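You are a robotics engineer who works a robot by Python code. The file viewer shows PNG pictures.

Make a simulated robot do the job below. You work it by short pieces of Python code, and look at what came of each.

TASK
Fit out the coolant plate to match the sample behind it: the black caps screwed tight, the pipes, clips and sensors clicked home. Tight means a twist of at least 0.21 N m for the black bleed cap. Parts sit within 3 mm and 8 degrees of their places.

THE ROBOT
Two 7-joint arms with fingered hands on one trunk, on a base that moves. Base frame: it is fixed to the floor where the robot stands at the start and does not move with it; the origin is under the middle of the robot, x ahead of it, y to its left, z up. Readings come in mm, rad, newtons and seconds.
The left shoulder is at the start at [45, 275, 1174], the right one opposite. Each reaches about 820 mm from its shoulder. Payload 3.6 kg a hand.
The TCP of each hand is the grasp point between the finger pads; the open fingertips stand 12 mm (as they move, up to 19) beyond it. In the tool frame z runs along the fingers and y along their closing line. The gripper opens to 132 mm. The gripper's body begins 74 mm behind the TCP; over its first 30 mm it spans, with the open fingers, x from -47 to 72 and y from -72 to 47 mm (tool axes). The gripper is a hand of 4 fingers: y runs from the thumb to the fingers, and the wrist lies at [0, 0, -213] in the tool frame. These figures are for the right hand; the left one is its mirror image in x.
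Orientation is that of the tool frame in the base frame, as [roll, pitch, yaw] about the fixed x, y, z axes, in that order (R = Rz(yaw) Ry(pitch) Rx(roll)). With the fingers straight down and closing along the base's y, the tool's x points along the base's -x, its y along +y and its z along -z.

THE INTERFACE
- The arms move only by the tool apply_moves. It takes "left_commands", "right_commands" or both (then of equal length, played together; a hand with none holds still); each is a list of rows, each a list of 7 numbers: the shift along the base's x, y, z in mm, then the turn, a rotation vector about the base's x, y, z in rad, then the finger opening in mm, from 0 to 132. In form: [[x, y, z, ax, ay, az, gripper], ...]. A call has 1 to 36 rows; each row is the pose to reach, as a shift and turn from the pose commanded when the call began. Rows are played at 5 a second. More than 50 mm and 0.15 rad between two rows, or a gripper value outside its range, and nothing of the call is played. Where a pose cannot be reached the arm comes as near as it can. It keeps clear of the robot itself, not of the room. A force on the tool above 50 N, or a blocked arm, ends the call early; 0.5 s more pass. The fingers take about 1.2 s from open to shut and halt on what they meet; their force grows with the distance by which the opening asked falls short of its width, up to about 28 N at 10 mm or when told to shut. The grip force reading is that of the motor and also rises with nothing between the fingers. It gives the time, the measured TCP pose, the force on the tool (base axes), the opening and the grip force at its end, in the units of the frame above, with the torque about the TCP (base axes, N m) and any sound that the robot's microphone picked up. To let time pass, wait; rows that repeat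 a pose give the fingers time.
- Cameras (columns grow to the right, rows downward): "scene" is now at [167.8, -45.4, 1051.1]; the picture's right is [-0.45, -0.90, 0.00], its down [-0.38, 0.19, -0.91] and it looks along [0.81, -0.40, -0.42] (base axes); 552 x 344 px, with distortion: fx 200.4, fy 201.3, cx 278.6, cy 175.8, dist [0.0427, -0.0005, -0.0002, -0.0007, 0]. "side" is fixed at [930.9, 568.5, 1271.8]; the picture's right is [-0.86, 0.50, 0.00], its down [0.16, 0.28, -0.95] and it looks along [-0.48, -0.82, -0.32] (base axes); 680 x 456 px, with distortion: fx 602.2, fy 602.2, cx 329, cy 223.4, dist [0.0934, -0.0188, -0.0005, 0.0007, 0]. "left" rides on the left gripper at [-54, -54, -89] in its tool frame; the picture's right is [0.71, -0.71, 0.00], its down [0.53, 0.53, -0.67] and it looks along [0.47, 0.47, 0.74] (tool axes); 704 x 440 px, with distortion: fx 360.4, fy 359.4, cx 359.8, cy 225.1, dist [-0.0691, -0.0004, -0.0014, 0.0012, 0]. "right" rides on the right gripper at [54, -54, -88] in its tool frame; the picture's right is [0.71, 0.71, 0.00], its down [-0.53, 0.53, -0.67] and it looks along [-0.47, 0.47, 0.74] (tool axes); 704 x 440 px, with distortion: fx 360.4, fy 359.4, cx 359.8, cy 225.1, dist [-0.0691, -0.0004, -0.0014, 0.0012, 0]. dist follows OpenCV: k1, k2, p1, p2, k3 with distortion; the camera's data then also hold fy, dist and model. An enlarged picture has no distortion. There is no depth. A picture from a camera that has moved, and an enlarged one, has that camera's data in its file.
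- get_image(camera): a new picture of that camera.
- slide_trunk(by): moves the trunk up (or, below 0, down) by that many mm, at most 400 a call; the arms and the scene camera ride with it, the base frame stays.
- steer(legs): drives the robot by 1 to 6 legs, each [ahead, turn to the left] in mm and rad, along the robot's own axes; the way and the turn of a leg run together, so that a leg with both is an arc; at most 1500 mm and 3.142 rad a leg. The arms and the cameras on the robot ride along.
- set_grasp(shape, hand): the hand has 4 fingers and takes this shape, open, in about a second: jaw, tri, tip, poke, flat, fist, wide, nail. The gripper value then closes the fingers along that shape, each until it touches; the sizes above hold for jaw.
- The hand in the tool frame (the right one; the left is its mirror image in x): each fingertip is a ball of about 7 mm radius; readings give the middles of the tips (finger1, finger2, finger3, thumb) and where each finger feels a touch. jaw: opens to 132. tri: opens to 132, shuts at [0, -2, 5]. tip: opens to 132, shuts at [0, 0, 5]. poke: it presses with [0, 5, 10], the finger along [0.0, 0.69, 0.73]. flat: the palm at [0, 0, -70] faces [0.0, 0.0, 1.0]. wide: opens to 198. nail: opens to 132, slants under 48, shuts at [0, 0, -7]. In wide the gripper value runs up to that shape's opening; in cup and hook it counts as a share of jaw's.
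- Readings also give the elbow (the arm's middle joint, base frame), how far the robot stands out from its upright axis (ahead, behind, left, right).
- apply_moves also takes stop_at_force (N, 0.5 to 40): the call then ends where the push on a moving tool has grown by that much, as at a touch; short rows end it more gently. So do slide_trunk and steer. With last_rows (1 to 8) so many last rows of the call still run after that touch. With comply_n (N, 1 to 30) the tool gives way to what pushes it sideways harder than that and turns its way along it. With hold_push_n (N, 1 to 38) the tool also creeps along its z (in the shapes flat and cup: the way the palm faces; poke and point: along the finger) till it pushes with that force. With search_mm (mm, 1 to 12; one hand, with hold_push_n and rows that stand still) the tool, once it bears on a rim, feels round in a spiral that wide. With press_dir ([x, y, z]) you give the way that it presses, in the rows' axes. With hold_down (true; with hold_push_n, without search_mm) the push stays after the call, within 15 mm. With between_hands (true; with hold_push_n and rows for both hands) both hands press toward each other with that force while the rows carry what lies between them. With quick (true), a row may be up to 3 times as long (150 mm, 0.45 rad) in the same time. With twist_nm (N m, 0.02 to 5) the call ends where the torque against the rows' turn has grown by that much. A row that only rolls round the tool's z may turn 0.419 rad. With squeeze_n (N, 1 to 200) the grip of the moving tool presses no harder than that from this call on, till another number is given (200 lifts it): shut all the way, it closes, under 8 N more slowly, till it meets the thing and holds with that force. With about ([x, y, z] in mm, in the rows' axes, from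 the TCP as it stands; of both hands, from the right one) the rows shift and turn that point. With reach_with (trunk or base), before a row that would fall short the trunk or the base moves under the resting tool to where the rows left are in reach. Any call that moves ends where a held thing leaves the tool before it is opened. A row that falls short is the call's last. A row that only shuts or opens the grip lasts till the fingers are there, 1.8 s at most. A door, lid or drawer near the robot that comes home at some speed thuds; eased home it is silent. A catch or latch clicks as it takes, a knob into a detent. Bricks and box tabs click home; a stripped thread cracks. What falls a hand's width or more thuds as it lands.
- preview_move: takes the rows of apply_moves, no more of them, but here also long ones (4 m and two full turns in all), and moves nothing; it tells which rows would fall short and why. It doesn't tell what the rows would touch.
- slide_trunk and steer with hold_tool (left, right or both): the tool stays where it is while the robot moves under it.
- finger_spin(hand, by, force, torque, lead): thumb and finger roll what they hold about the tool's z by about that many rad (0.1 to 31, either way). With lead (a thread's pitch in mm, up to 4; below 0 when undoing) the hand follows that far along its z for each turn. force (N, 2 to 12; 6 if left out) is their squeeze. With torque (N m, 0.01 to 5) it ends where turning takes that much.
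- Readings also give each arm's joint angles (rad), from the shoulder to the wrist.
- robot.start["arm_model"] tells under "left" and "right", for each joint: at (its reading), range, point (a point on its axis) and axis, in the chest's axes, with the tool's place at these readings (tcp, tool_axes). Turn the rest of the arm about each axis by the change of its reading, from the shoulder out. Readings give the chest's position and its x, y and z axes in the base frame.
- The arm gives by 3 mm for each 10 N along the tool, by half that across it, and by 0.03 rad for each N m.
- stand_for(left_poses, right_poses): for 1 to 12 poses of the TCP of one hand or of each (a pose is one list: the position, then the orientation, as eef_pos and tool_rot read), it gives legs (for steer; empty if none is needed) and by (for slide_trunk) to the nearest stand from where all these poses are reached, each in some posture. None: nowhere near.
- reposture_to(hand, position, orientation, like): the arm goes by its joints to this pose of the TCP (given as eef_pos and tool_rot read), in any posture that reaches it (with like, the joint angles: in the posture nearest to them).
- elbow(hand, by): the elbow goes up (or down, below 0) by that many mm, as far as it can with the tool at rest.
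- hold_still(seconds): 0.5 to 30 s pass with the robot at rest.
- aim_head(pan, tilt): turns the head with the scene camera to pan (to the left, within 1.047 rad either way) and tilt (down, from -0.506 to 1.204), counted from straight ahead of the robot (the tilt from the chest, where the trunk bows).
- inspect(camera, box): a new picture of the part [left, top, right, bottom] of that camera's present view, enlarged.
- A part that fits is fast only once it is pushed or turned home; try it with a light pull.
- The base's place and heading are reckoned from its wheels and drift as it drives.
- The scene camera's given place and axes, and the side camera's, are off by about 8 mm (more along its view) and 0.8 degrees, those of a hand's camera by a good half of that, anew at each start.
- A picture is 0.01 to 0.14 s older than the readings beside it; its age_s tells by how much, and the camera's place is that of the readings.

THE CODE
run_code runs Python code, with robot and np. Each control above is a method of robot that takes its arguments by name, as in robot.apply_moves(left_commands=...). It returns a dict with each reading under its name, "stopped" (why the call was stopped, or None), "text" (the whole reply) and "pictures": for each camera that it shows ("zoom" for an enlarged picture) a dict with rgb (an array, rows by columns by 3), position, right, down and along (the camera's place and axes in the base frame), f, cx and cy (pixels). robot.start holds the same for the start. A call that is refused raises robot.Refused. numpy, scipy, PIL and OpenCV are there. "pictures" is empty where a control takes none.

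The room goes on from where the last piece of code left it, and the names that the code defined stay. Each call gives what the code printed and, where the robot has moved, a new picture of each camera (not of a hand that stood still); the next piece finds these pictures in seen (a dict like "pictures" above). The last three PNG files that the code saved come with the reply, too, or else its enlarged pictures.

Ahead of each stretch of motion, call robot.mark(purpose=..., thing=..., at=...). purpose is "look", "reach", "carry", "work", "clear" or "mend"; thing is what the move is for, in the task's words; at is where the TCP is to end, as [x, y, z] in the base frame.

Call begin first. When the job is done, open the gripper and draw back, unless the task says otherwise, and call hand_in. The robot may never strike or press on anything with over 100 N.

Request:
begin()

```text
The code runs in /workdir/runs/start0.
t: 0.0
left_eef_pos: [419.1, -11.3, 1158.8]
left_tool_rot: [-3.142, -0.003, -3.141]
left_contact_force: [-0.7, 0.5, 0.1]
left_moment: [0.02, 0.02, 0.0]
left_width: 131.9
left_finger_force: 0.0
left_shape: jaw
left_fingertips: [[-72.8, 0.4, 5.2], [0.1, 72.7, 5.5], [72.3, -0.3, 5.0], [-0.3, -73.8, 4.4]]
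left_joint angles: [1.941, 0.436, -1.112, 1.318, -1.253, 1.833, -0.201]
left_elbow: [337.8, 252.9, 1291.1]
right_eef_pos: [300.8, -410.7, 1191.9]
right_tool_rot: [-3.14, 0.0, -3.141]
right_contact_force: [-0.3, 0.0, -0.2]
right_moment: [-0.01, 0.0, -0.02]
right_width: 131.7
right_finger_force: 0.0
right_shape: jaw
right_fingertips: [[71.9, 0.1, 5.0], [-0.5, 72.5, 5.5], [-72.0, 0.2, 4.8], [-0.1, -72.9, 4.4]]
right_joint angles: [0.284, 2.417, 0.028, 1.918, -0.681, 1.562, 1.901]
right_elbow: [21.5, -486.3, 1384.7]
trunk travel left (down, up): [-425.0, 251.0]
robot x, y, heading: [-0.9, -0.0, -0.001]
stands out: [499.0, 250.0, 344.0, 563.0]
chest position: [6.3, 0.4, 1147.9]
chest axes: [[0.9996, 0.0, -0.0293], [0.0, 1.0, 0.0], [0.0293, 0.0, 0.9996]]
head pan, tilt: [-0.461, 0.433]
at 0 s; pictures: scene, right, left, side
```

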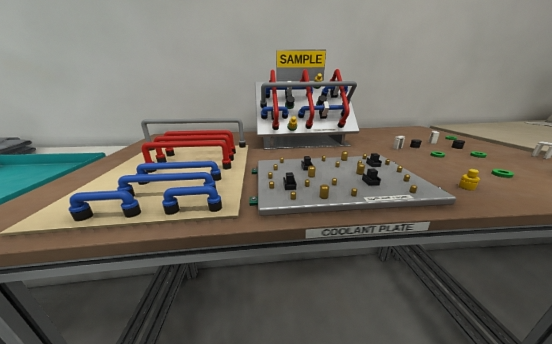

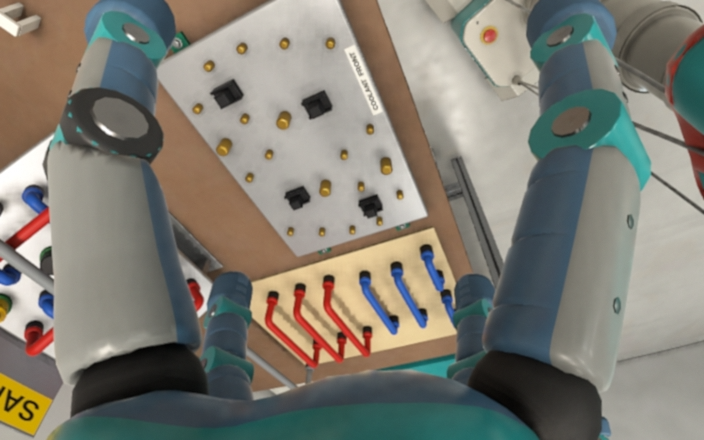

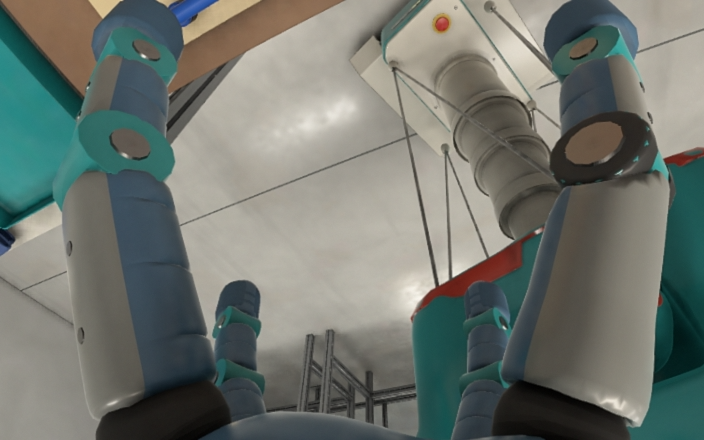

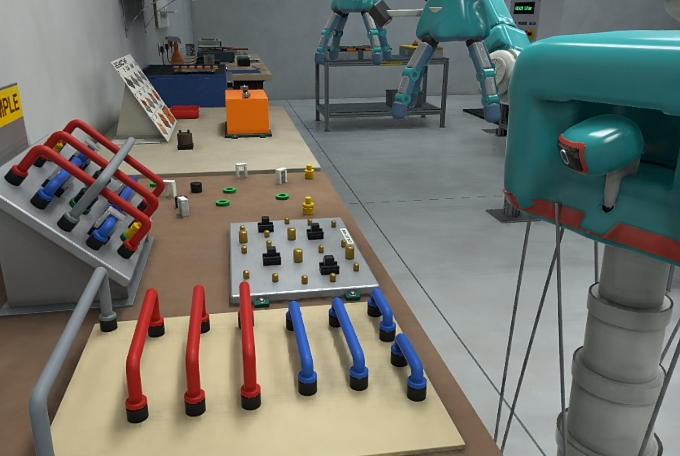

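```python
import os, json
print(os.getcwd())
print(robot.start.keys())
for k,v in robot.start['pictures'].items():
    print(k, {a:(b if a!='rgb' else b.shape) for a,b in v.items()})
print(robot.start['arm_model'])
r=robot.inspect(camera='scene', box=[240,40,380,160])
print(r['text'])
r=robot.inspect(camera='scene', box=[240,130,480,230])
r=robot.inspect(camera='scene', box=[380,110,552,210])
```

```text
/workdir/runs/start0
dict_keys(['stopped', 'text', 't', 'left_eef_pos', 'left_tool_rot', 'left_contact_force', 'left_moment', 'left_width', 'left_finger_force', 'left_shape', 'left_fingertips', 'left_joint angles', 'left_elbow', 'right_eef_pos', 'right_tool_rot', 'right_contact_force', 'right_moment', 'right_width', 'right_finger_force', 'right_shape', 'right_fingertips', 'right_joint angles', 'right_elbow', 'trunk travel left (down, up)', 'robot x, y, heading', 'stands out', 'chest position', 'chest axes', 'head pan, tilt', 'pictures', 'arm_model'])
scene {'position': array([ 167.8,  -45.4, 1051.1]), 'right': array([-4.453e-01, -8.954e-01,  3.000e-04]), 'down': array([-0.3768,  0.1872, -0.9072]), 'along': array([ 0.8122, -0.4041, -0.4208]), 'f': 200.4, 'cx': 278.6, 'cy': 175.8, 'fy': 201.3, 'dist': array([ 0.0427, -0.0005, -0.0002, -0.0007,  0.    ]), 'model': 'radial', 'age_s': 0.035, 'rgb': (344, 552, 3)}
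right {'position': array([ 245.9, -464.4, 1279.6]), 'right': array([-0.7072,  0.707 ,  0.0013]), 'down': array([0.5259, 0.5249, 0.6692]), 'along': array([ 0.4726,  0.4739, -0.743 ]), 'f': 360.4, 'cx': 359.8, 'cy': 225.1, 'fy': 359.4, 'dist': array([-0.0691, -0.0004, -0.0014,  0.0012,  0.    ]), 'model': 'radial', 'age_s': 0.045, 'rgb': (440, 704, 3)}
left {'position': array([ 473.2,  -64.8, 1248.8]), 'right': array([-7.058e-01, -7.084e-01,  3.000e-04]), 'down': array([-0.5258,  0.5241,  0.6699]), 'along': array([-0.4747,  0.4727, -0.7424]), 'f': 360.4, 'cx': 359.8, 'cy': 225.1, 'fy': 359.4, 'dist': array([-0.0691, -0.0004, -0.0014,  0.0012,  0.    ]), 'model': 'radial', 'age_s': 0.029, 'rgb': (440, 704, 3)}
side {'position': array([ 930.9,  568.5, 1271.8]), 'right': array([-0.8635,  0.5044,  0.    ]), 'down': array([ 0.1632,  0.2793, -0.9462]), 'along': array([-0.4773, -0.817 , -0.3235]), 'f': 602.2, 'cx': 329.0, 'cy': 223.4, 'fy': 602.2, 'dist': array([ 0.0934, -0.0188, -0.0005,  0.0007,  0.    ]), 'model': 'radial', 'age_s': 0.077, 'rgb': (456, 680, 3)}
{'left': {'at': [1.94133, 0.43651, -1.11212, 1.31825, -1.25297, 1.83329, -0.20036], 'range': [[-1.15192, 2.96706], [-0.40143, 2.56563], [-2.56563, 2.56563], [0.03491, 2.51327], [-2.86234, 2.86234], [-2.00713, 2.00713], [-3.00197, 3.00197]], 'point': [[19.1, 214.6, 1.5], [37.9, 274.6, 27.6], [124.3, 276.8, 63.5], [324.5, 253.4, 152.4], [368.0, 174.0, 186.3], [404.4, -11.3, 238.1], [405.9, -11.3, 183.1]], 'axis': [[0.0002, -0.9554, -0.2955], [-0.3627, -0.2754, 0.8903], [-0.9232, -0.024, -0.3836], [0.3815, -0.1786, -0.907], [-0.1855, 0.9464, -0.2644], [0.9794, 0.1998, 0.0282], [-0.0286, -0.0006, 0.9996]], 'slides': [False, False, False, False, False, False, False], 'tcp': [410.5, -11.2, 25.3], 'tool_axes': [[-0.9996, -0.0008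, -0.0286], [-0.0009, 1.0, 0.0006], [0.0286, 0.0006, -0.9996]]}, 'right': {'at': [0.28362, 2.41798, 0.02775, 1.91881, -0.68015, 1.56259, 1.90119], 'range': [[-1.15192, 2.96706], [-0.40143, 2.56563], [-2.56563, 2.56563], [0.03491, 2.51327], [-2.86234, 2.86234], [-2.00713, 2.00713], [-3.00197, 3.00197]], 'point': [[19.1, -214.5, 1.5], [24.8, -282.3, 2.3], [11.1, -344.9, 70.5], [7.0, -487.8, 238.2], [99.6, -475.1, 262.8], [284.8, -411.5, 266.6], [286.4, -411.5, 211.7]], 'axis': [[-0.0002, -0.9553, 0.2956], [-0.9599, -0.0827, -0.268], [-0.1461, -0.6682, 0.7295], [-0.266, 0.7368, 0.6216], [0.9456, 0.3249, 0.0195], [-0.3248, 0.9457, -0.0093], [0.0292, 0.0002, -0.9996]], 'slides': [False, False, False, False, False, False, False], 'tcp': [291.0, -411.5, 53.8], 'tool_axes': [[-0.9996, -0.0005, -0.0292], [-0.0005, 1.0, 0.0002], [0.0292, 0.0002, -0.9996]]}}
2.96 times; it has an f, cx and cy of its own
at 0 s; pictures: 002_zoom.png, 003_zoom.png, 004_zoom.png
```

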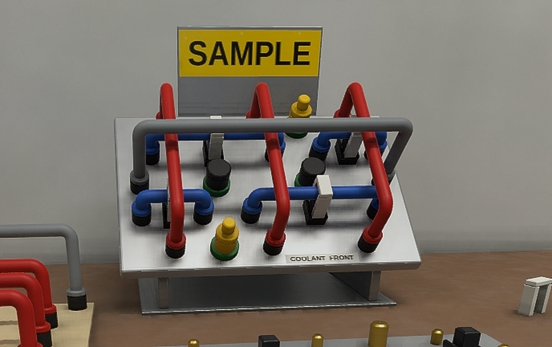

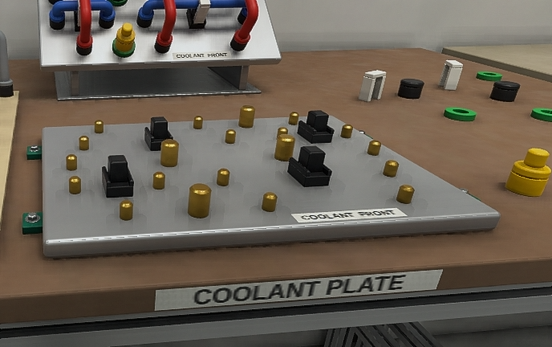

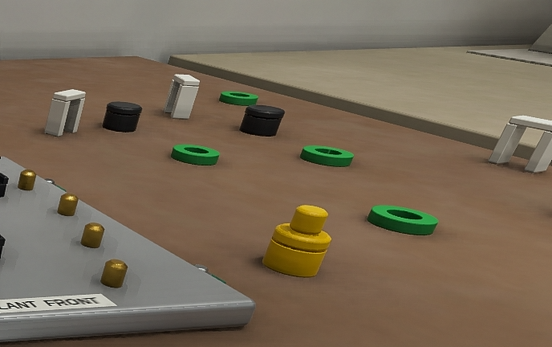

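```python
r=robot.inspect(camera='side', box=[0,100,190,300])
r=robot.inspect(camera='side', box=[150,140,340,240])
r=robot.inspect(camera='side', box=[210,195,400,320])
```

```text
at 0 s; pictures: 005_zoom.png, 006_zoom.png, 007_zoom.png
```

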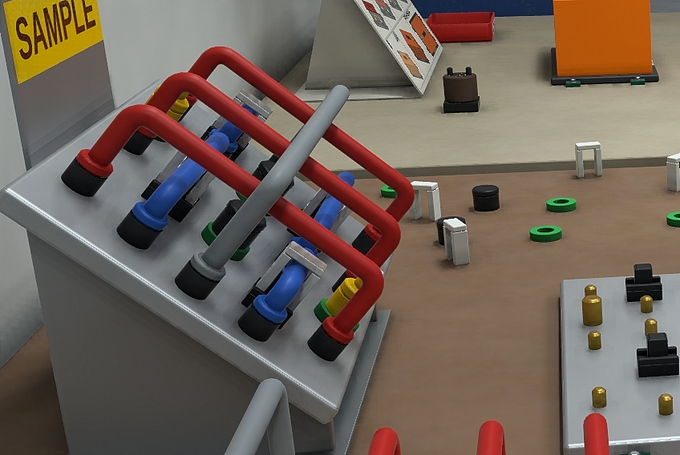

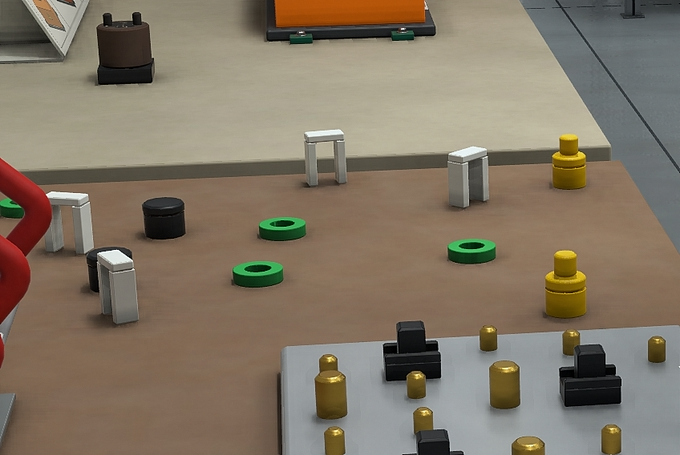

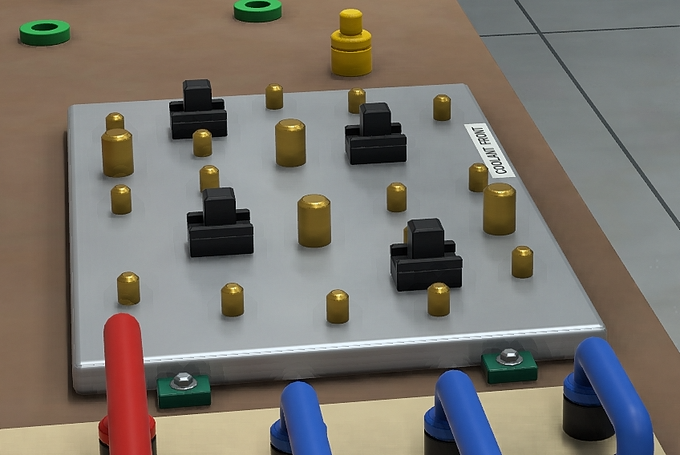

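```python
r=robot.inspect(camera='scene', box=[252,62,312,140])
r=robot.inspect(camera='scene', box=[302,62,366,140])
r=robot.inspect(camera='scene', box=[40,105,260,235])
```

```text
at 0 s; pictures: 008_zoom.png, 009_zoom.png, 010_zoom.png
```

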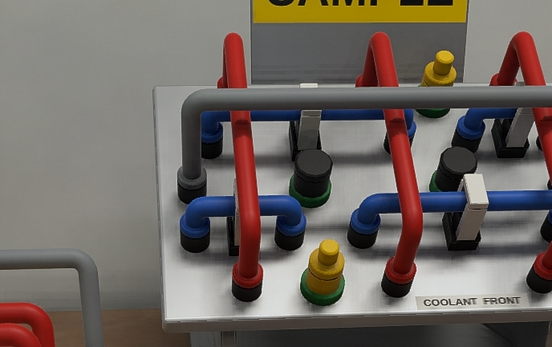

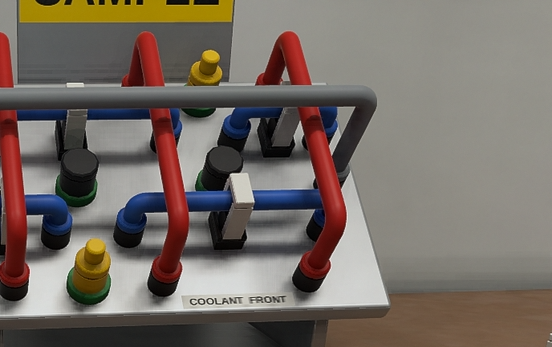

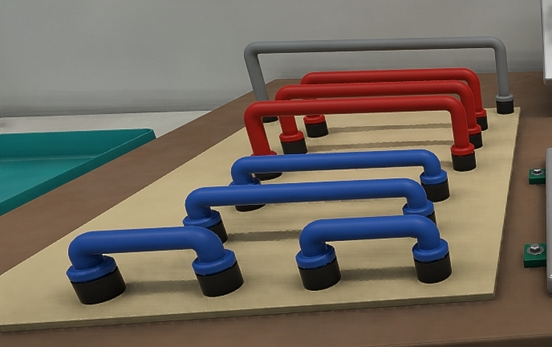

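```python
import cv2
from PIL import Image, ImageDraw
from scipy.spatial.transform import Rotation as Rot
from scipy.optimize import least_squares
np.set_printoptions(precision=2, suppress=True, linewidth=160)
def Kmat(p): return np.array([[p['f'],0,p['cx']],[0,p.get('fy',p['f']),p['cy']],[0,0,1.]])
def Dv(p):
    d=p.get('dist',None)
    return np.zeros(5) if d is None else np.array(d,float)
def Rc(p):
    R=np.array([p['right'],p['down'],p['along']],float)
    u,s,vt=np.linalg.svd(R); return u@vt
def ray(p,uv):
    n=cv2.undistortPoints(np.array([[uv]],float),Kmat(p),Dv(p))[0,0]
    d=Rc(p).T@np.array([n[0],n[1],1.]); return np.array(p['position'],float), d/np.linalg.norm(d)
def proj(p,X):
    X=np.atleast_2d(np.array(X,float)); Y=(X-np.array(p['position']))@Rc(p).T
    uv,_=cv2.projectPoints(Y,np.zeros(3),np.zeros(3),Kmat(p),Dv(p)); return uv[:,0,:]
def onz(p,uv,z):
    o,d=ray(p,uv); return o+d*(z-o[2])/d[2]
def tri(obs):
    A=np.zeros((3,3)); b=np.zeros(3)
    for p,uv in obs:
        o,d=ray(p,uv); M=np.eye(3)-np.outer(d,d); A+=M; b+=M@o
    X=np.linalg.solve(A,b)
    return X,[float(np.round(np.linalg.norm(np.cross(X-ray(p,uv)[0],ray(p,uv)[1])),1)) for p,uv in obs]
def zoom(cam,box):
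    r=robot.inspect(camera=cam,box=box); return r['pictures']['zoom']
def save(p,name,scale=1,pts=None,crop=None):
    im=Image.fromarray(p['rgb'])
    ox=oy=0
    if crop is not None:
        im=im.crop(crop); ox,oy=crop[:2]
    if scale!=1: im=im.resize((int(im.width*scale),int(im.height*scale)),Image.LANCZOS)
    if pts is not None:
        d=ImageDraw.Draw(im)
        for i,(u,v) in enumerate(pts):
            u=(u-ox+.5)*scale-.5; v=(v-oy+.5)*scale-.5
            d.line([u-4,v,u+4,v],fill=(255,0,255)); d.line([u,v-4,u,v+4],fill=(255,0,255)); d.text((u+4,v+2),str(i),fill=(0,255,255))
    im.save(name)
S0=robot.start['pictures']
zR=zoom('right',[150,0,440,260])
zS=zoom('side',[210,195,400,320])
zH=zoom('scene',[245,140,465,220])
for z in (zR,zS,zH): print({a:(b if a!='rgb' else b.shape) for a,b in z.items()})
save(zR,'a.png',1.5);save(zS,'b.png',1.5);save(zH,'c.png',2)
```

```text
{'position': array([ 245.9, -464.4, 1279.6]), 'right': array([-0.71,  0.71,  0.  ]), 'down': array([0.53, 0.52, 0.67]), 'along': array([ 0.47,  0.47, -0.74]), 'f': 578.6, 'cx': 464.6, 'cy': 383.4, 'age_s': 0.045, 'rgb': (442, 704, 3)}
{'position': array([ 930.9,  568.5, 1271.8]), 'right': array([-0.86,  0.5 ,  0.  ]), 'down': array([ 0.16,  0.28, -0.95]), 'along': array([-0.48, -0.82, -0.32]), 'f': 2161.2, 'cx': 425.5, 'cy': 105.7, 'age_s': 0.077, 'rgb': (455, 680, 3)}
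{'position': array([ 167.8,  -45.4, 1051.1]), 'right': array([-0.45, -0.9 ,  0.  ]), 'down': array([-0.38,  0.19, -0.91]), 'along': array([ 0.81, -0.4 , -0.42]), 'f': 516.6, 'cx': 86.4, 'cy': 162.5, 'age_s': 0.035, 'rgb': (347, 552, 3)}
at 0 s; pictures: a.png, b.png, c.png
```

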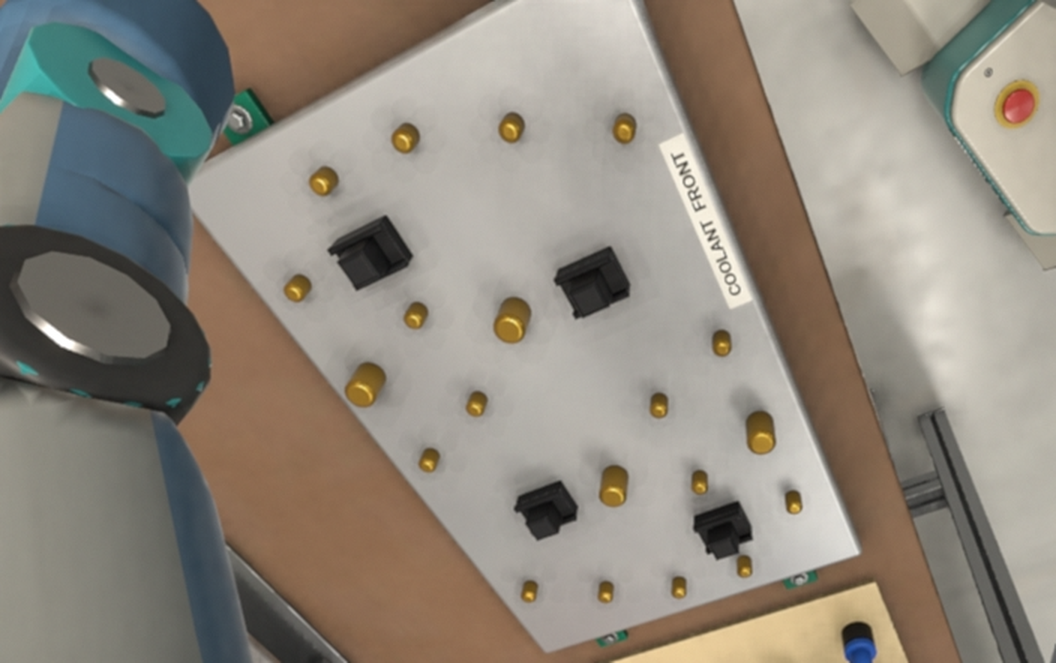

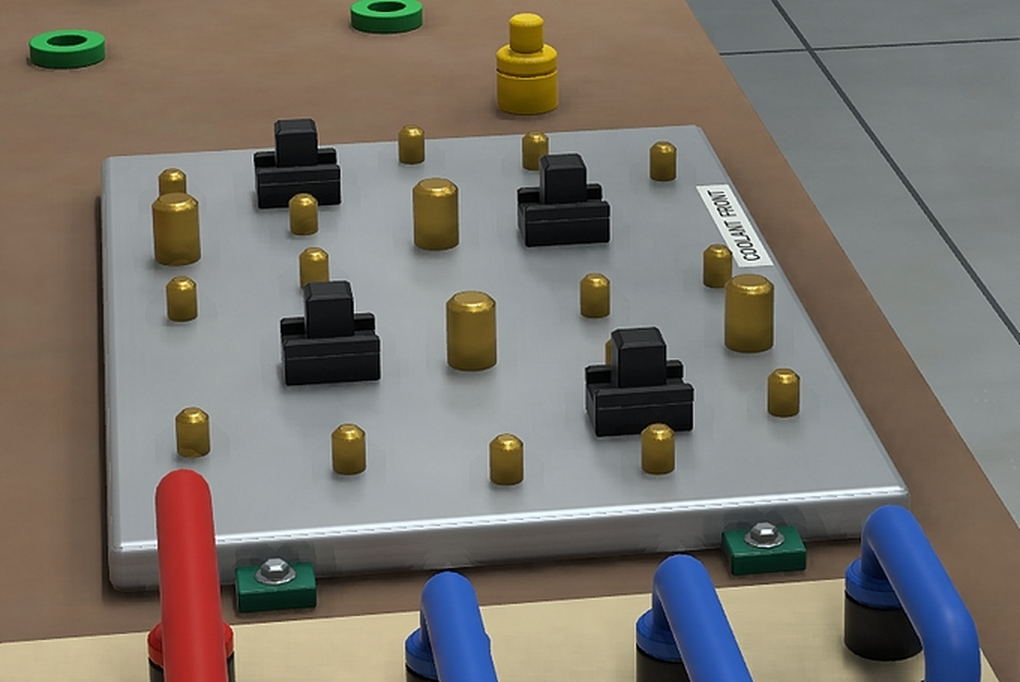

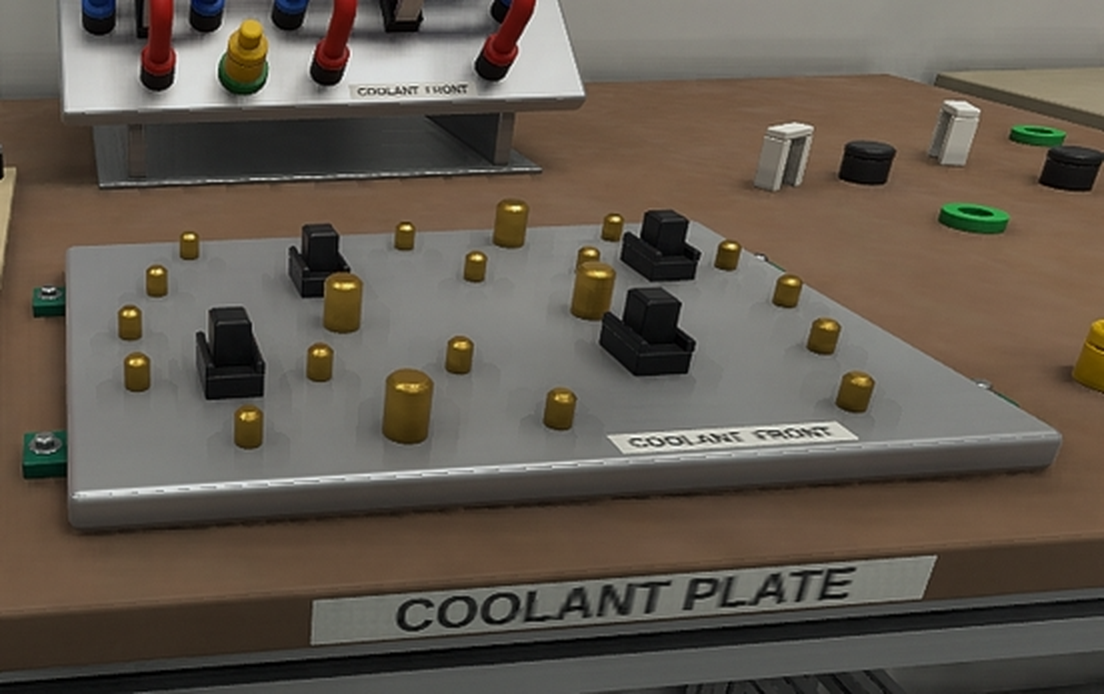

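```python
def us(uv,s): return ((uv[0]+.5)/s-.5,(uv[1]+.5)/s-.5)
H={'r1b':(189,236),'bBLl':(156,269),'gl':(130,311),'bFLl':(136,357),'r1f':(248,410),'bFLr':(319,348),'sF':(409,377),'c1':(343,280),'bFRl':(459,341),'r2f':(560,393),'r2b':(404,226),'bBLr':(475,255),'sB':(512,205),'bBRl':(588,251),'r3b':(612,217),'c2':(594,267),'bBRr':(729,244),'gr':(789,279),'bFRr':(825,323),'r3f':(857,377)}
R_={'r3f':(624,131),'bFRr':(511,129),'gr':(403,139),'bBRr':(321,182),'r3b':(295,290),'bBRl':(414,318),'c2':(509,328),'sB':(361,392),'bBLr':(475,407),'r2b':(427,463),'r2f':(722,347),'bFRl':(658,409),'sF':(761,441),'c1':(612,493),'bFLr':(699,486),'r1f':(794,506),'bFLl':(744,571),'gl':(678,592),'bBLl':(605,596),'r1b':(528,595)}
S_={'r3f':(663,146),'bFRr':(535,135),'gr':(411,129),'r3b':(172,173),'bBRl':(304,198),'c2':(435,185),'sB':(176,199),'bBLr':(314,252),'r2b':(181,281),'r2f':(717,248),'bFRl':(595,278),'sF':(750,281),'c1':(471,298),'r1f':(784,373),'bFLl':(658,428),'gl':(506,438),'bBLl':(348,428),'r1b':(192,412)}
P0={}
for k in H:
    obs=[(zH,us(H[k],2)),(zR,us(R_[k],1.5))]+([(zS,us(S_[k],1.5))] if k in S_ else [])
    X,e=tri(obs); P0[k]=X; print(k,X,e)
```

```text
r1b [ 592.95 -270.47  879.48] [5.1, 4.1, 6.3]
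bBLl [ 557.95 -235.64  880.33] [4.9, 3.9, 5.7]
gl [ 521.18 -205.81  880.65] [4.7, 3.0, 5.2]
bFLl [ 479.2  -189.44  881.36] [4.5, 3.2, 4.6]
r1f [ 424.62 -205.91  881.84] [4.6, 3.6, 4.3]
bFLr [ 455.83 -252.9   876.79] [3.2, 3.2]
sF [ 405.21 -257.15  891.23] [5.0, 4.2, 4.4]
c1 [ 489.01 -289.66  889.81] [5.6, 5.0, 5.6]
bFRl [ 434.86 -305.68  881.55] [5.3, 4.6, 4.9]
r2f [ 385.88 -308.08  882.4 ] [5.3, 4.5, 4.7]
r2b [ 553.69 -372.57  880.01] [5.5, 5.9, 6.4]
bBLr [ 504.34 -374.95  880.77] [5.4, 5.7, 5.8]
sB [ 533.66 -423.44  889.47] [5.6, 6.3, 6.6]
bBRl [ 484.47 -425.83  880.95] [5.6, 6.1, 6.0]
r3b [ 514.16 -474.3   880.68] [5.8, 7.3, 6.5]
c2 [ 450.28 -391.18  890.86] [5.6, 5.8, 5.3]
bBRr [ 459.03 -489.44  877.64] [5.4, 5.4]
gr [ 417.58 -474.65  882.22] [5.6, 6.4, 5.5]
bFRr [ 381.14 -444.43  882.68] [5.7, 5.9, 5.2]
r3f [ 346.75 -409.98  883.04] [5.4, 4.8, 4.3]
at 0 s; pictures: none, as the robot has not moved
```

```python
zR2=zoom('right',[240,220,480,390])
zS2=zoom('side',[20,255,470,456])
zH2=zoom('scene',[50,110,260,230])
save(zR2,'a.png',1.5);save(zS2,'b.png',1.6);save(zH2,'c.png',2)
```

```text
at 0 s; pictures: a.png, b.png, c.png
```

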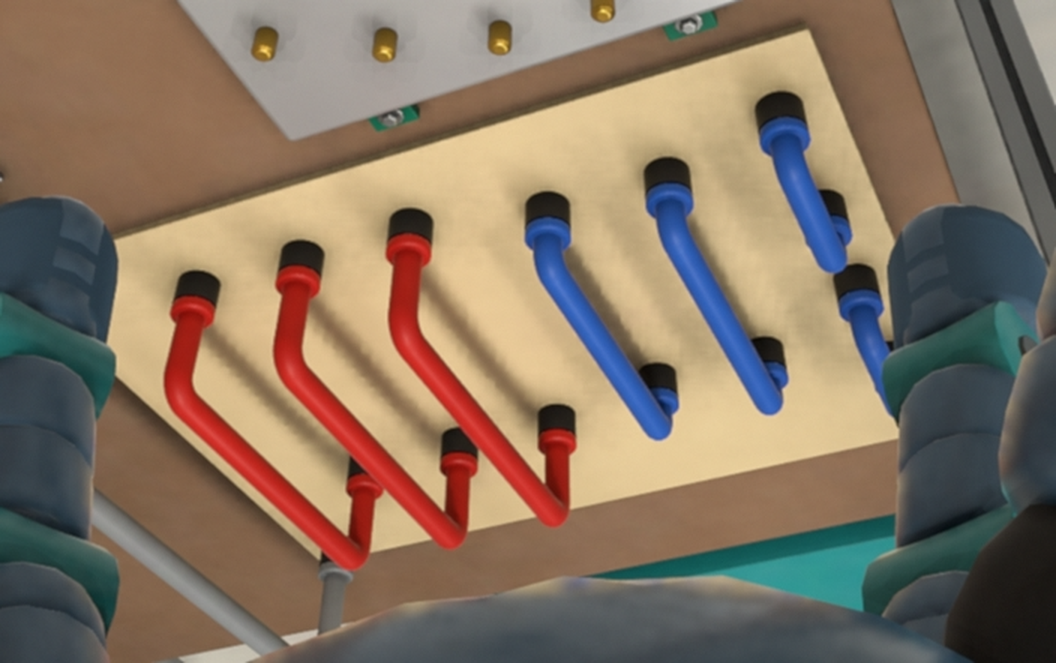

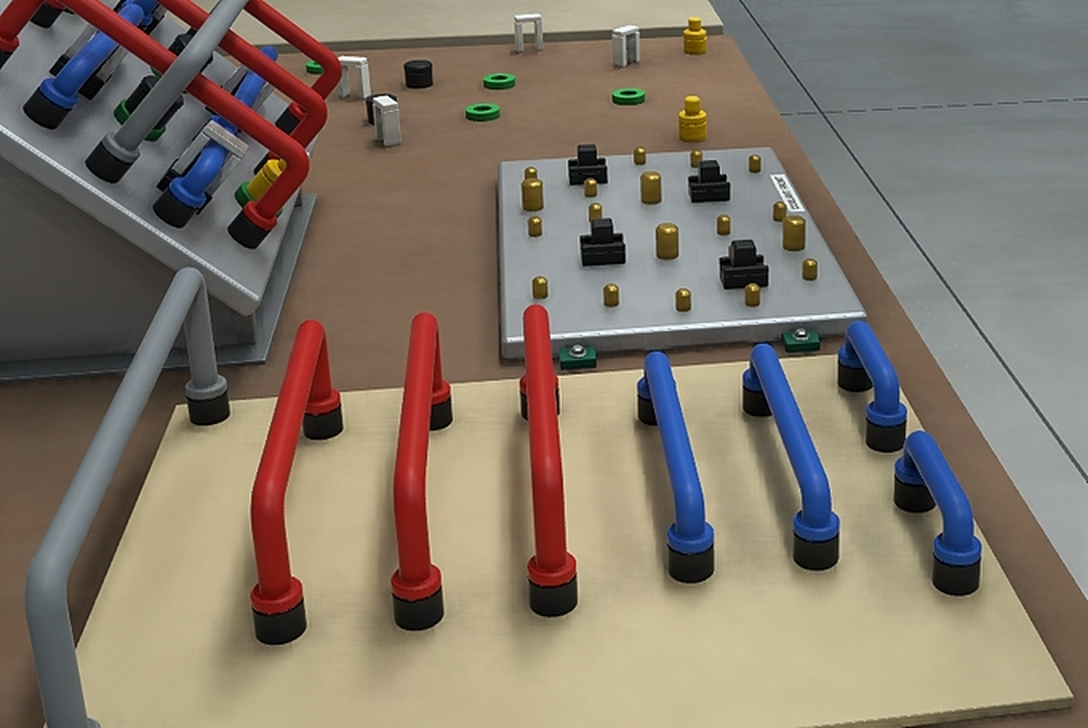

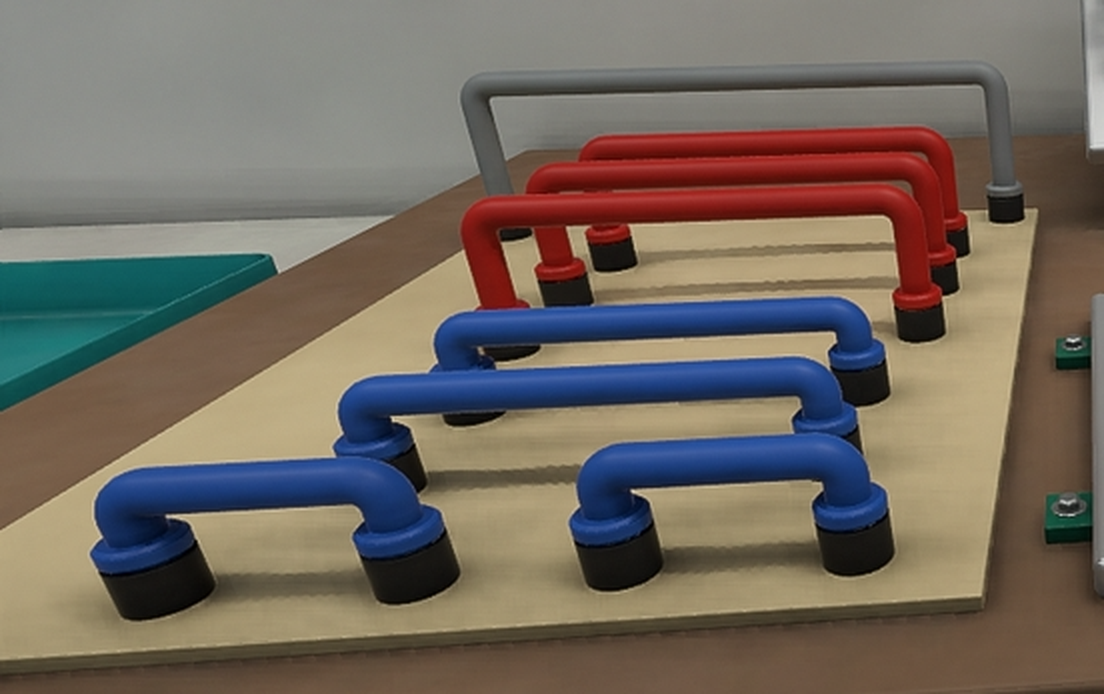

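```python
FS={'sAr':(853,382),'sAl':(886,441),'sBr':(914,501),'sBl':(956,581),'l1r':(757,408),'l1l':(816,557),'l2r':(653,417),'l2l':(691,570),'rAr':(540,412),'rAl':(553,603),'rBr':(434,421),'rBl':(418,617),'rCr':(322,430),'rCl':(280,630),'Gr':(209,416)}
FH={'sAr':(857,558),'sAl':(622,573),'sBr':(412,585),'sBl':(165,598),'l2r':(862,394),'l2l':(472,414),'rAr':(921,333),'rAl':(510,350),'rBr':(938,288),'rBl':(566,301),'rCr':(950,251),'rCl':(615,265),'Gr':(1006,217),'Gl':(513,235)}
FR={'sAr':(780,108),'sAl':(828,202),'sBr':(855,278),'l1r':(667,172),'l1l':(765,349),'l2r':(548,206),'l2l':(657,375),'rAr':(410,222),'rAl':(556,416),'rBr':(302,254),'rBl':(458,438),'rCr':(198,284),'Gl':(338,558)}
OB=[]
for D,p,s,c in [(H,zH,2,'scene'),(R_,zR,1.5,'right'),(S_,zS,1.5,'side'),(FS,zS2,1.6,'side'),(FH,zH2,2,'scene'),(FR,zR2,1.5,'right')]:
    for k,uv in D.items(): OB.append((k,c,p,us(uv,s)))
names=sorted(set(o[0] for o in OB))
def adj(p,d):
    q=dict(p); R=Rc(p); dR=Rot.from_rotvec(d[3:]).as_matrix()
    R2=dR@R; q['right'],q['down'],q['along']=R2
    q['position']=np.array(p['position'])+R.T@d[:3]; return q
cams=['scene','right','side']
X0=np.array([tri([(p,uv) for k,c,p,uv in OB if k==n])[0] for n in names])
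def res(x):
    D={c:x[6*i:6*i+6] for i,c in enumerate(cams)}; X=x[18:].reshape(-1,3); r=[]
    for k,c,p,uv in OB:
        e=(proj(adj(p,D[c]),X[names.index(k)])[0]-uv)/p['f']*{'scene':200,'right':360,'side':600}[c]/0.5
        r+=list(e)
    for c in cams:
        s=0.55 if c=='right' else 1
        r+=list(D[c][:3]/(5*s))+list(D[c][3:]/(0.008*s))
    return np.array(r)
sol=least_squares(res,np.r_[np.zeros(18),X0.ravel()],loss='soft_l1',x_scale=np.r_[np.tile([1,1,1,.002,.002,.002],3),np.ones(X0.size)])
CD={c:sol.x[6*i:6*i+6] for i,c in enumerate(cams)}
for c in cams: print(c,CD[c][:3],np.degrees(CD[c][3:]))
print(np.sqrt(np.mean(sol.fun**2)))
P1=dict(zip(names,sol.x[18:].reshape(-1,3)))
d=sum(P1[f'r{i}b']-P1[f'r{i}f'] for i in (1,2,3)); ang=np.arctan2(d[1],d[0]); print(np.degrees(ang))
C0=(P1['r2b']+P1['r2f'])/2
Rz=lambda a: Rot.from_euler('z',a).as_matrix()
for n in names: print(n,P1[n],Rz(-ang)@(P1[n]-[C0[0],C0[1],0]))
```

```text
scene [ 5.06  6.49 -3.21] [-0.    0.11 -1.09]
right [-0.32  1.5   0.69] [-0.44  0.05  0.14]
side [-1.74 -1.31  0.06] [ 0.84 -0.22  0.1 ]
0.4980836800051615
-21.32925871326125
Gl [919.01  37.89 857.3 ] [281.18 516.95 857.3 ]
Gr [ 815.01 -234.18  848.98] [283.26 225.69 848.98]
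bBLl [ 558.32 -236.28  871.23] [ 44.91 130.37 871.23]
bBLr [ 503.95 -376.56  869.51] [ 45.29 -20.07 869.51]
bBRl [ 483.89 -427.97  868.82] [ 45.31 -75.26 868.82]
bBRr [ 458.19 -493.81  868.19] [  45.31 -145.94  868.19]
bFLl [ 479.46 -189.28  871.98] [-45.64 145.47 871.98]
bFLr [ 454.32 -254.98  870.98] [-45.16  75.12 870.98]
bFRl [ 434.19 -306.3   870.47] [-45.25  20.   870.47]
bFRr [ 379.32 -446.53  868.82] [ -45.35 -130.59  868.82]
c1 [ 488.6  -290.62  879.6 ] [ -0.26  54.39 879.6 ]
c2 [ 449.39 -392.81  878.9 ] [  0.38 -55.06 878.9 ]
gl [ 521.61 -205.96  871.63] [ -0.31 145.27 871.63]
gr [ 416.23 -477.5   868.36] [   0.29 -146.01  868.36]
l1l [591.88  60.27 852.12] [-31.68 418.82 852.12]
l1r [539.17 -81.69 850.3 ] [-29.16 267.41 850.3 ]
l2l [648.96  38.62 851.76] [ 29.36 419.41 851.76]
l2r [ 595.79 -103.43  849.91] [ 31.5  267.75 849.91]
r1b [ 593.33 -271.53  870.47] [ 90.35 110.27 870.47]
r1f [ 424.34 -205.67  871.78] [-91.02 110.16 871.78]
r2b [ 553.51 -374.41  869.31] [ 90.68  -0.04 869.31]
r2f [ 384.61 -308.36  870.84] [-90.68   0.04 870.84]
r3b [ 513.55 -477.3   868.06] [  90.87 -110.43  868.06]
r3f [ 344.7  -411.34  869.42] [ -90.4  -110.4   869.42]
rAl [716.06  28.84 851.73] [ 95.42 434.71 851.73]
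rAr [ 649.99 -141.33  850.07] [ 95.77 252.16 850.07]
rBl [772.95   6.78 851.22] [156.44 434.84 851.22]
rBr [ 706.05 -162.96  849.89] [155.86 252.4  849.89]
rCl [829.25 -15.57 850.95] [217.01 434.5  850.95]
rCr [ 763.63 -184.86  849.6 ] [217.46 252.94 849.6 ]
sAl [497.65 -12.33 851.51] [-93.05 316.91 851.51]
sAr [474.05 -78.52 850.93] [-90.97 246.68 850.93]
sB [ 533.3  -425.66  878.17] [ 90.49 -55.14 878.17]
sBl [546.04 110.08 852.8 ] [-92.5  448.54 852.8 ]
sBr [521.5   44.73 851.97] [-91.59 378.74 851.97]
sF [ 404.41 -257.29  880.64] [-90.81  54.82 880.64]
at 0 s; pictures: none, as the robot has not moved
```

```python
zS3=zoom('side',[150,150,330,230])
zS4=zoom('side',[300,0,530,130])
zH3=zoom('scene',[0,200,552,344])
save(zS3,'a.png',1.6);save(zS4,'b.png',1.6);save(zH3,'c.png',2)
```

```text
at 0 s; pictures: a.png, b.png, c.png
```

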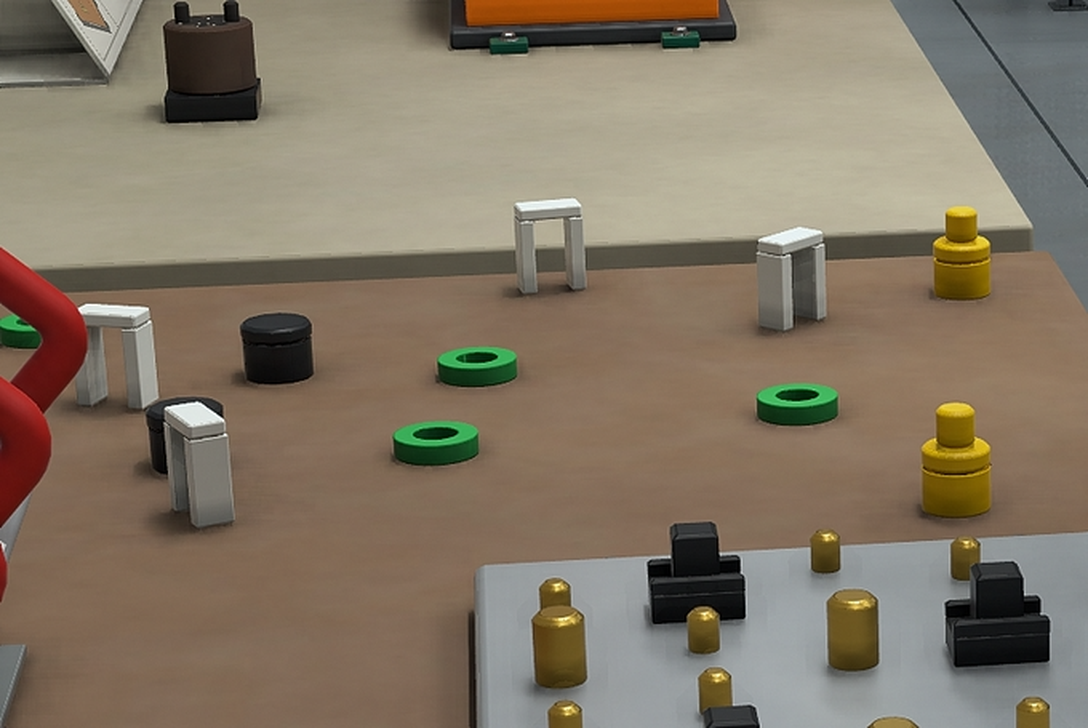

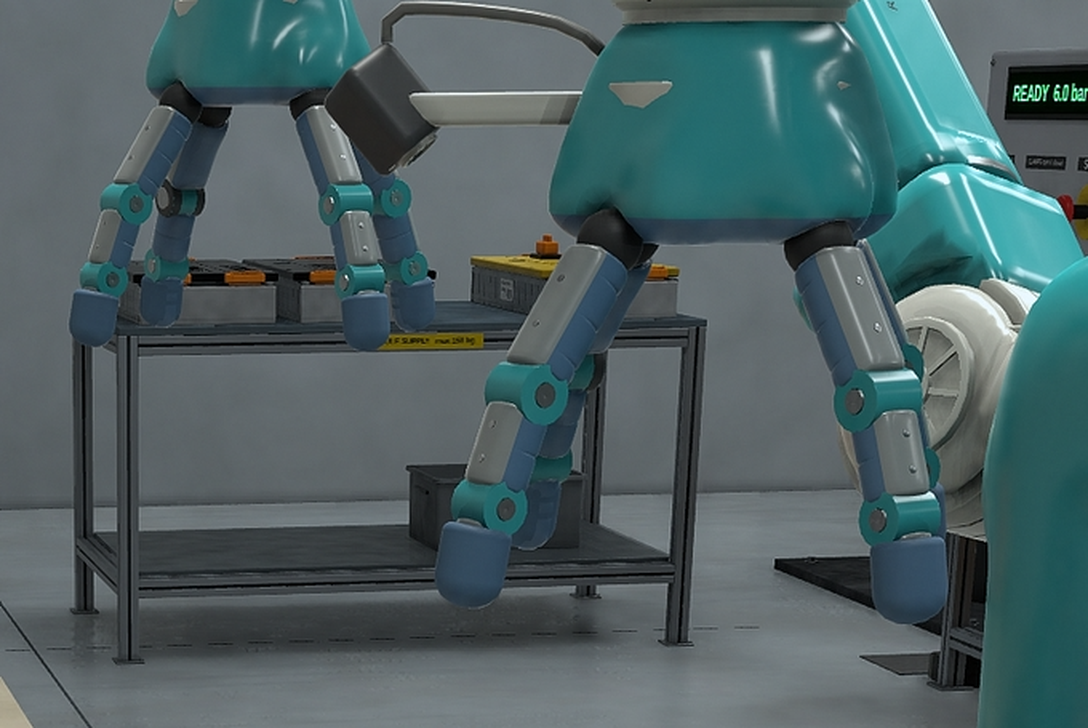

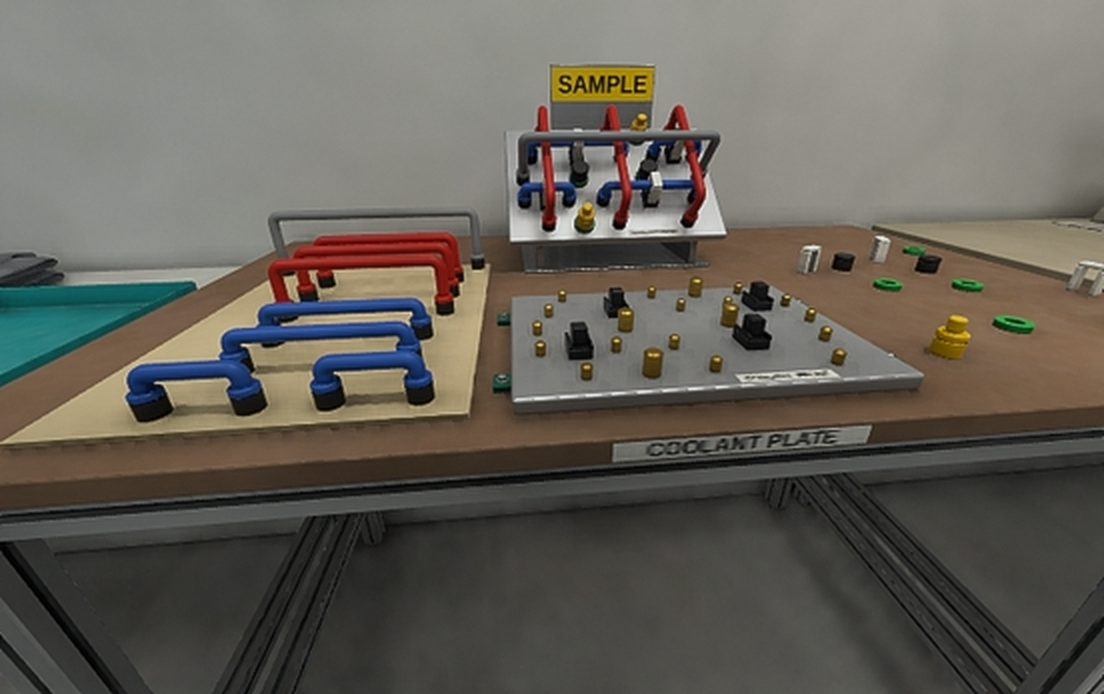

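```python
def pl(X): return Rz(-ang)@(np.array(X)-[C0[0],C0[1],0])
qS=adj(zS3,CD['side'])
SP={'ring_a':(436,448),'ring_b':(477,372),'ring_c':(797,411),'ring_d':(18,337),'cap_a':(279,372),'cap_b':(187,464),'sen_a':(956,504),'sen_b':(962,290),'clip_a':(202,515),'clip_b':(118,403),'clip_c':(552,289),'clip_d':(793,323)}
for k,uv in SP.items(): print(k, pl(onz(qS,us(uv,1.6),846)))
qH=adj(S0['scene'],CD['scene']); qS0=adj(S0['side'],CD['side']); qR=adj(S0['right'],CD['right'])
print('scene')
for k,uv in {'ring_a':(437.5,155),'ring_b':(478.5,155.5),'ring_c':(502,174),'ring_d':(451,139),'cap_a':(458,147),'cap_b':(415.5,146),'sen_a':(468.5,186)}.items():
    print(k,pl(onz(qH,uv,846)), tri([(qH,uv),(qS,us(SP[k],1.6))]))
print('edge',[pl(onz(qS0,uv,846)) for uv in [(322,170),(400,300),(497,445)]],[pl(onz(qR,uv,846)) for uv in [(385,20),(430,140),(470,260)]])
print('robot',pl([0,0,0]))
print('legs floor',[pl(onz(adj(zH3,CD['scene']),us(uv,2),0)) for uv in [(375,543),(778,508)]])
print('foot', [pl(onz(qR,uv,60)) for uv in [(457,160),(497,270)]],[pl(onz(qR,uv,760)) for uv in [(457,160),(497,270)]])
print('sample corner',tri([(adj(zH3,CD['scene']),us((510,238),2)),(adj(zS2,CD['side']),us((250,305),1.6))]))
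print(pl(tri([(adj(zH3,CD['scene']),us((510,238),2)),(adj(zS2,CD['side']),us((250,305),1.6))])[0]))
print(robot.start['text'])
import inspect as I_
print([m for m in dir(robot) if not m.startswith('_')])
```

```text
ring_a [ 131.22 -330.78  846.  ]
ring_b [ 115.32 -429.82  846.  ]
ring_c [  -8.07 -357.43  846.  ]
ring_d [ 304.14 -509.74  846.  ]
cap_a [ 194.41 -441.75  846.  ]
cap_b [ 223.   -324.98  846.  ]
sen_a [ -55.21 -235.56  846.  ]
sen_b [ -94.78 -524.4   846.  ]
clip_a [ 213.7  -264.03  846.  ]
clip_b [ 255.03 -407.95  846.  ]
clip_c [  82.25 -552.62  846.  ]
clip_d [ -17.25 -482.91  846.  ]
scene
ring_a [ 115.21 -338.14  846.  ] (array([ 462.95, -719.34,  839.02]), [0.5, 0.5])
ring_b [  94.25 -435.25  846.  ] (array([ 408.99, -813.18,  836.96]), [0.3, 0.3])
ring_c [ -20.53 -367.65  846.  ] (array([ 320.69, -694.02,  839.29]), [1.0, 1.0])
ring_d [ 261.19 -510.6   846.  ] (array([ 554.48, -977.91,  831.06]), [0.3, 0.3])
cap_a [ 173.15 -452.57  846.  ] (array([ 478.53, -858.06,  836.58]), [1.1, 1.1])
cap_b [ 205.53 -341.19  846.  ] (array([ 549.45, -757.08,  837.37]), [1.8, 1.8])
sen_a [ -62.98 -250.05  846.  ] (array([ 322.18, -559.49,  840.77]), [1.9, 1.9])
edge [array([-140.43, -600.04,  846.  ]), array([-142.44,  202.56,  846.  ]), array([-153.01,  532.02,  846.  ])] [array([-151.9 , -104.12,  846.  ]), array([-154.63,   55.98,  846.  ]), array([-153.62,  312.34,  846.  ])]
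robot [-561.1   147.39    0.  ]
legs floor [array([496.5 , 607.47,   0.  ]), array([ 487.69, -579.13,    0.  ])]
foot [array([-213.75,  635.51,   60.  ]), array([-251.08, 1362.98,   60.  ])] [array([-184.18,  159.34,  760.  ]), array([-200.09,  469.44,  760.  ])]
sample corner (array([ 777.82, -276.7 ,  895.94]), [2.9, 2.9])
[264.08 172.56 895.94]
t: 0.0
left_eef_pos: [419.1, -11.3, 1158.8]
left_tool_rot: [-3.142, -0.003, -3.141]
left_contact_force: [-0.7, 0.5, 0.1]
left_moment: [0.02, 0.02, 0.0]
left_width: 131.9
left_finger_force: 0.0
left_shape: jaw
left_fingertips: [[-72.8, 0.4, 5.2], [0.1, 72.7, 5.5], [72.3, -0.3, 5.0], [-0.3, -73.8, 4.4]]
left_joint angles: [1.941, 0.436, -1.112, 1.318, -1.253, 1.833, -0.201]
left_elbow: [337.8, 252.9, 1291.1]
right_eef_pos: [300.8, -410.7, 1191.9]
right_tool_rot: [-3.14, 0.0, -3.141]
right_contact_force: [-0.3, 0.0, -0.2]
right_moment: [-0.01, 0.0, -0.02]
right_width: 131.7
right_finger_force: 0.0
right_shape: jaw
right_fingertips: [[71.9, 0.1, 5.0], [-0.5, 72.5, 5.5], [-72.0, 0.2, 4.8], [-0.1, -72.9, 4.4]]
right_joint angles: [0.284, 2.417, 0.028, 1.918, -0.681, 1.562, 1.901]
right_elbow: [21.5, -486.3, 1384.7]
trunk travel left (down, up): [-425.0, 251.0]
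robot x, y, heading: [-0.9, -0.0, -0.001]
stands out: [499.0, 250.0, 344.0, 563.0]
chest position: [6.3, 0.4, 1147.9]
chest axes: [[0.9996, 0.0, -0.0293], [0.0, 1.0, 0.0], [0.0293, 0.0, 0.9996]]
head pan, tilt: [-0.461, 0.433]
['Refused', 'start']
at 0 s; pictures: none, as the robot has not moved
```

```python
def bs(X): return Rz(ang)@np.array(X,float)+[C0[0],C0[1],0]
def dpose(X,yaw): return list(map(float,bs(X)))+[float(np.pi),0.,float(np.pi+ang+yaw)]
for nm,kw in {'ring_d':dict(right_poses=[dpose([304,-510,845],0)]),
  'ring_d+plate':dict(right_poses=[dpose([304,-510,845],0),dpose([0,55,880],0)]),
  'small':dict(right_poses=[dpose([304,-510,845],0),dpose([255,-408,865],0),dpose([-95,-524,865],0),dpose([-90,55,880],0),dpose([45,55,880],0),dpose([-45,110,880],0)]),
  'grey':dict(left_poses=[dpose([283,371,920],0),dpose([0,0,940],0)]),
  'pipes':dict(left_poses=[dpose([217,343,900],0),dpose([-92,413,880],0),dpose([45,-110,900],0),dpose([0,-110,920],0)])}.items():
    try:
        r=robot.stand_for(**kw); print(nm,r['text'])
    except Exception as e: print(nm,e)
```

```text
ring_d legs: [[0.0, -0.927], [375.0, 0.0], [0.0, 0.927]]
by: 0.0
ring_d+plate legs: [[0.0, -0.927], [375.0, 0.0], [0.0, 0.927]]
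by: 0.0
small legs: [[0.0, -1.107], [335.4, 0.0], [0.0, 1.368]]
by: 0.0
grey legs: [[0.0, -0.785], [318.2, 0.0], [0.0, 0.262]]
by: 0.0
pipes legs: [[0.0, -0.927], [375.0, 0.0], [0.0, 0.665]]
by: 0.0
at 0 s; pictures: scene, side
```

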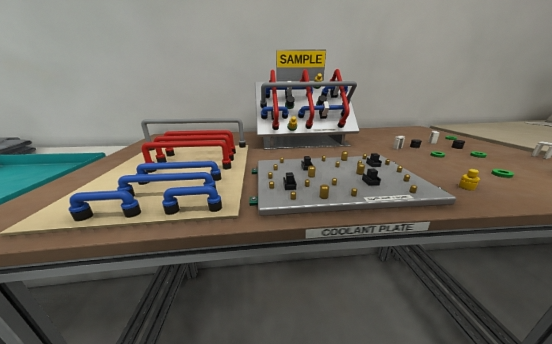

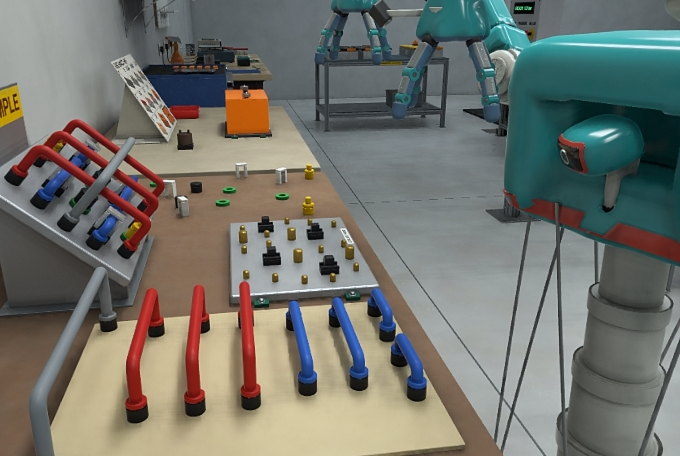

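```python
zL=zoom('left',[330,0,704,380]); save(zL,'a.png',1.5)
zS5=zoom('side',[470,20,680,456]); save(zS5,'b.png',1.5)
zR5=zoom('right',[400,0,704,300]); save(zR5,'c.png',1.5)
```

```text
at 0 s; pictures: a.png, b.png, c.png
```

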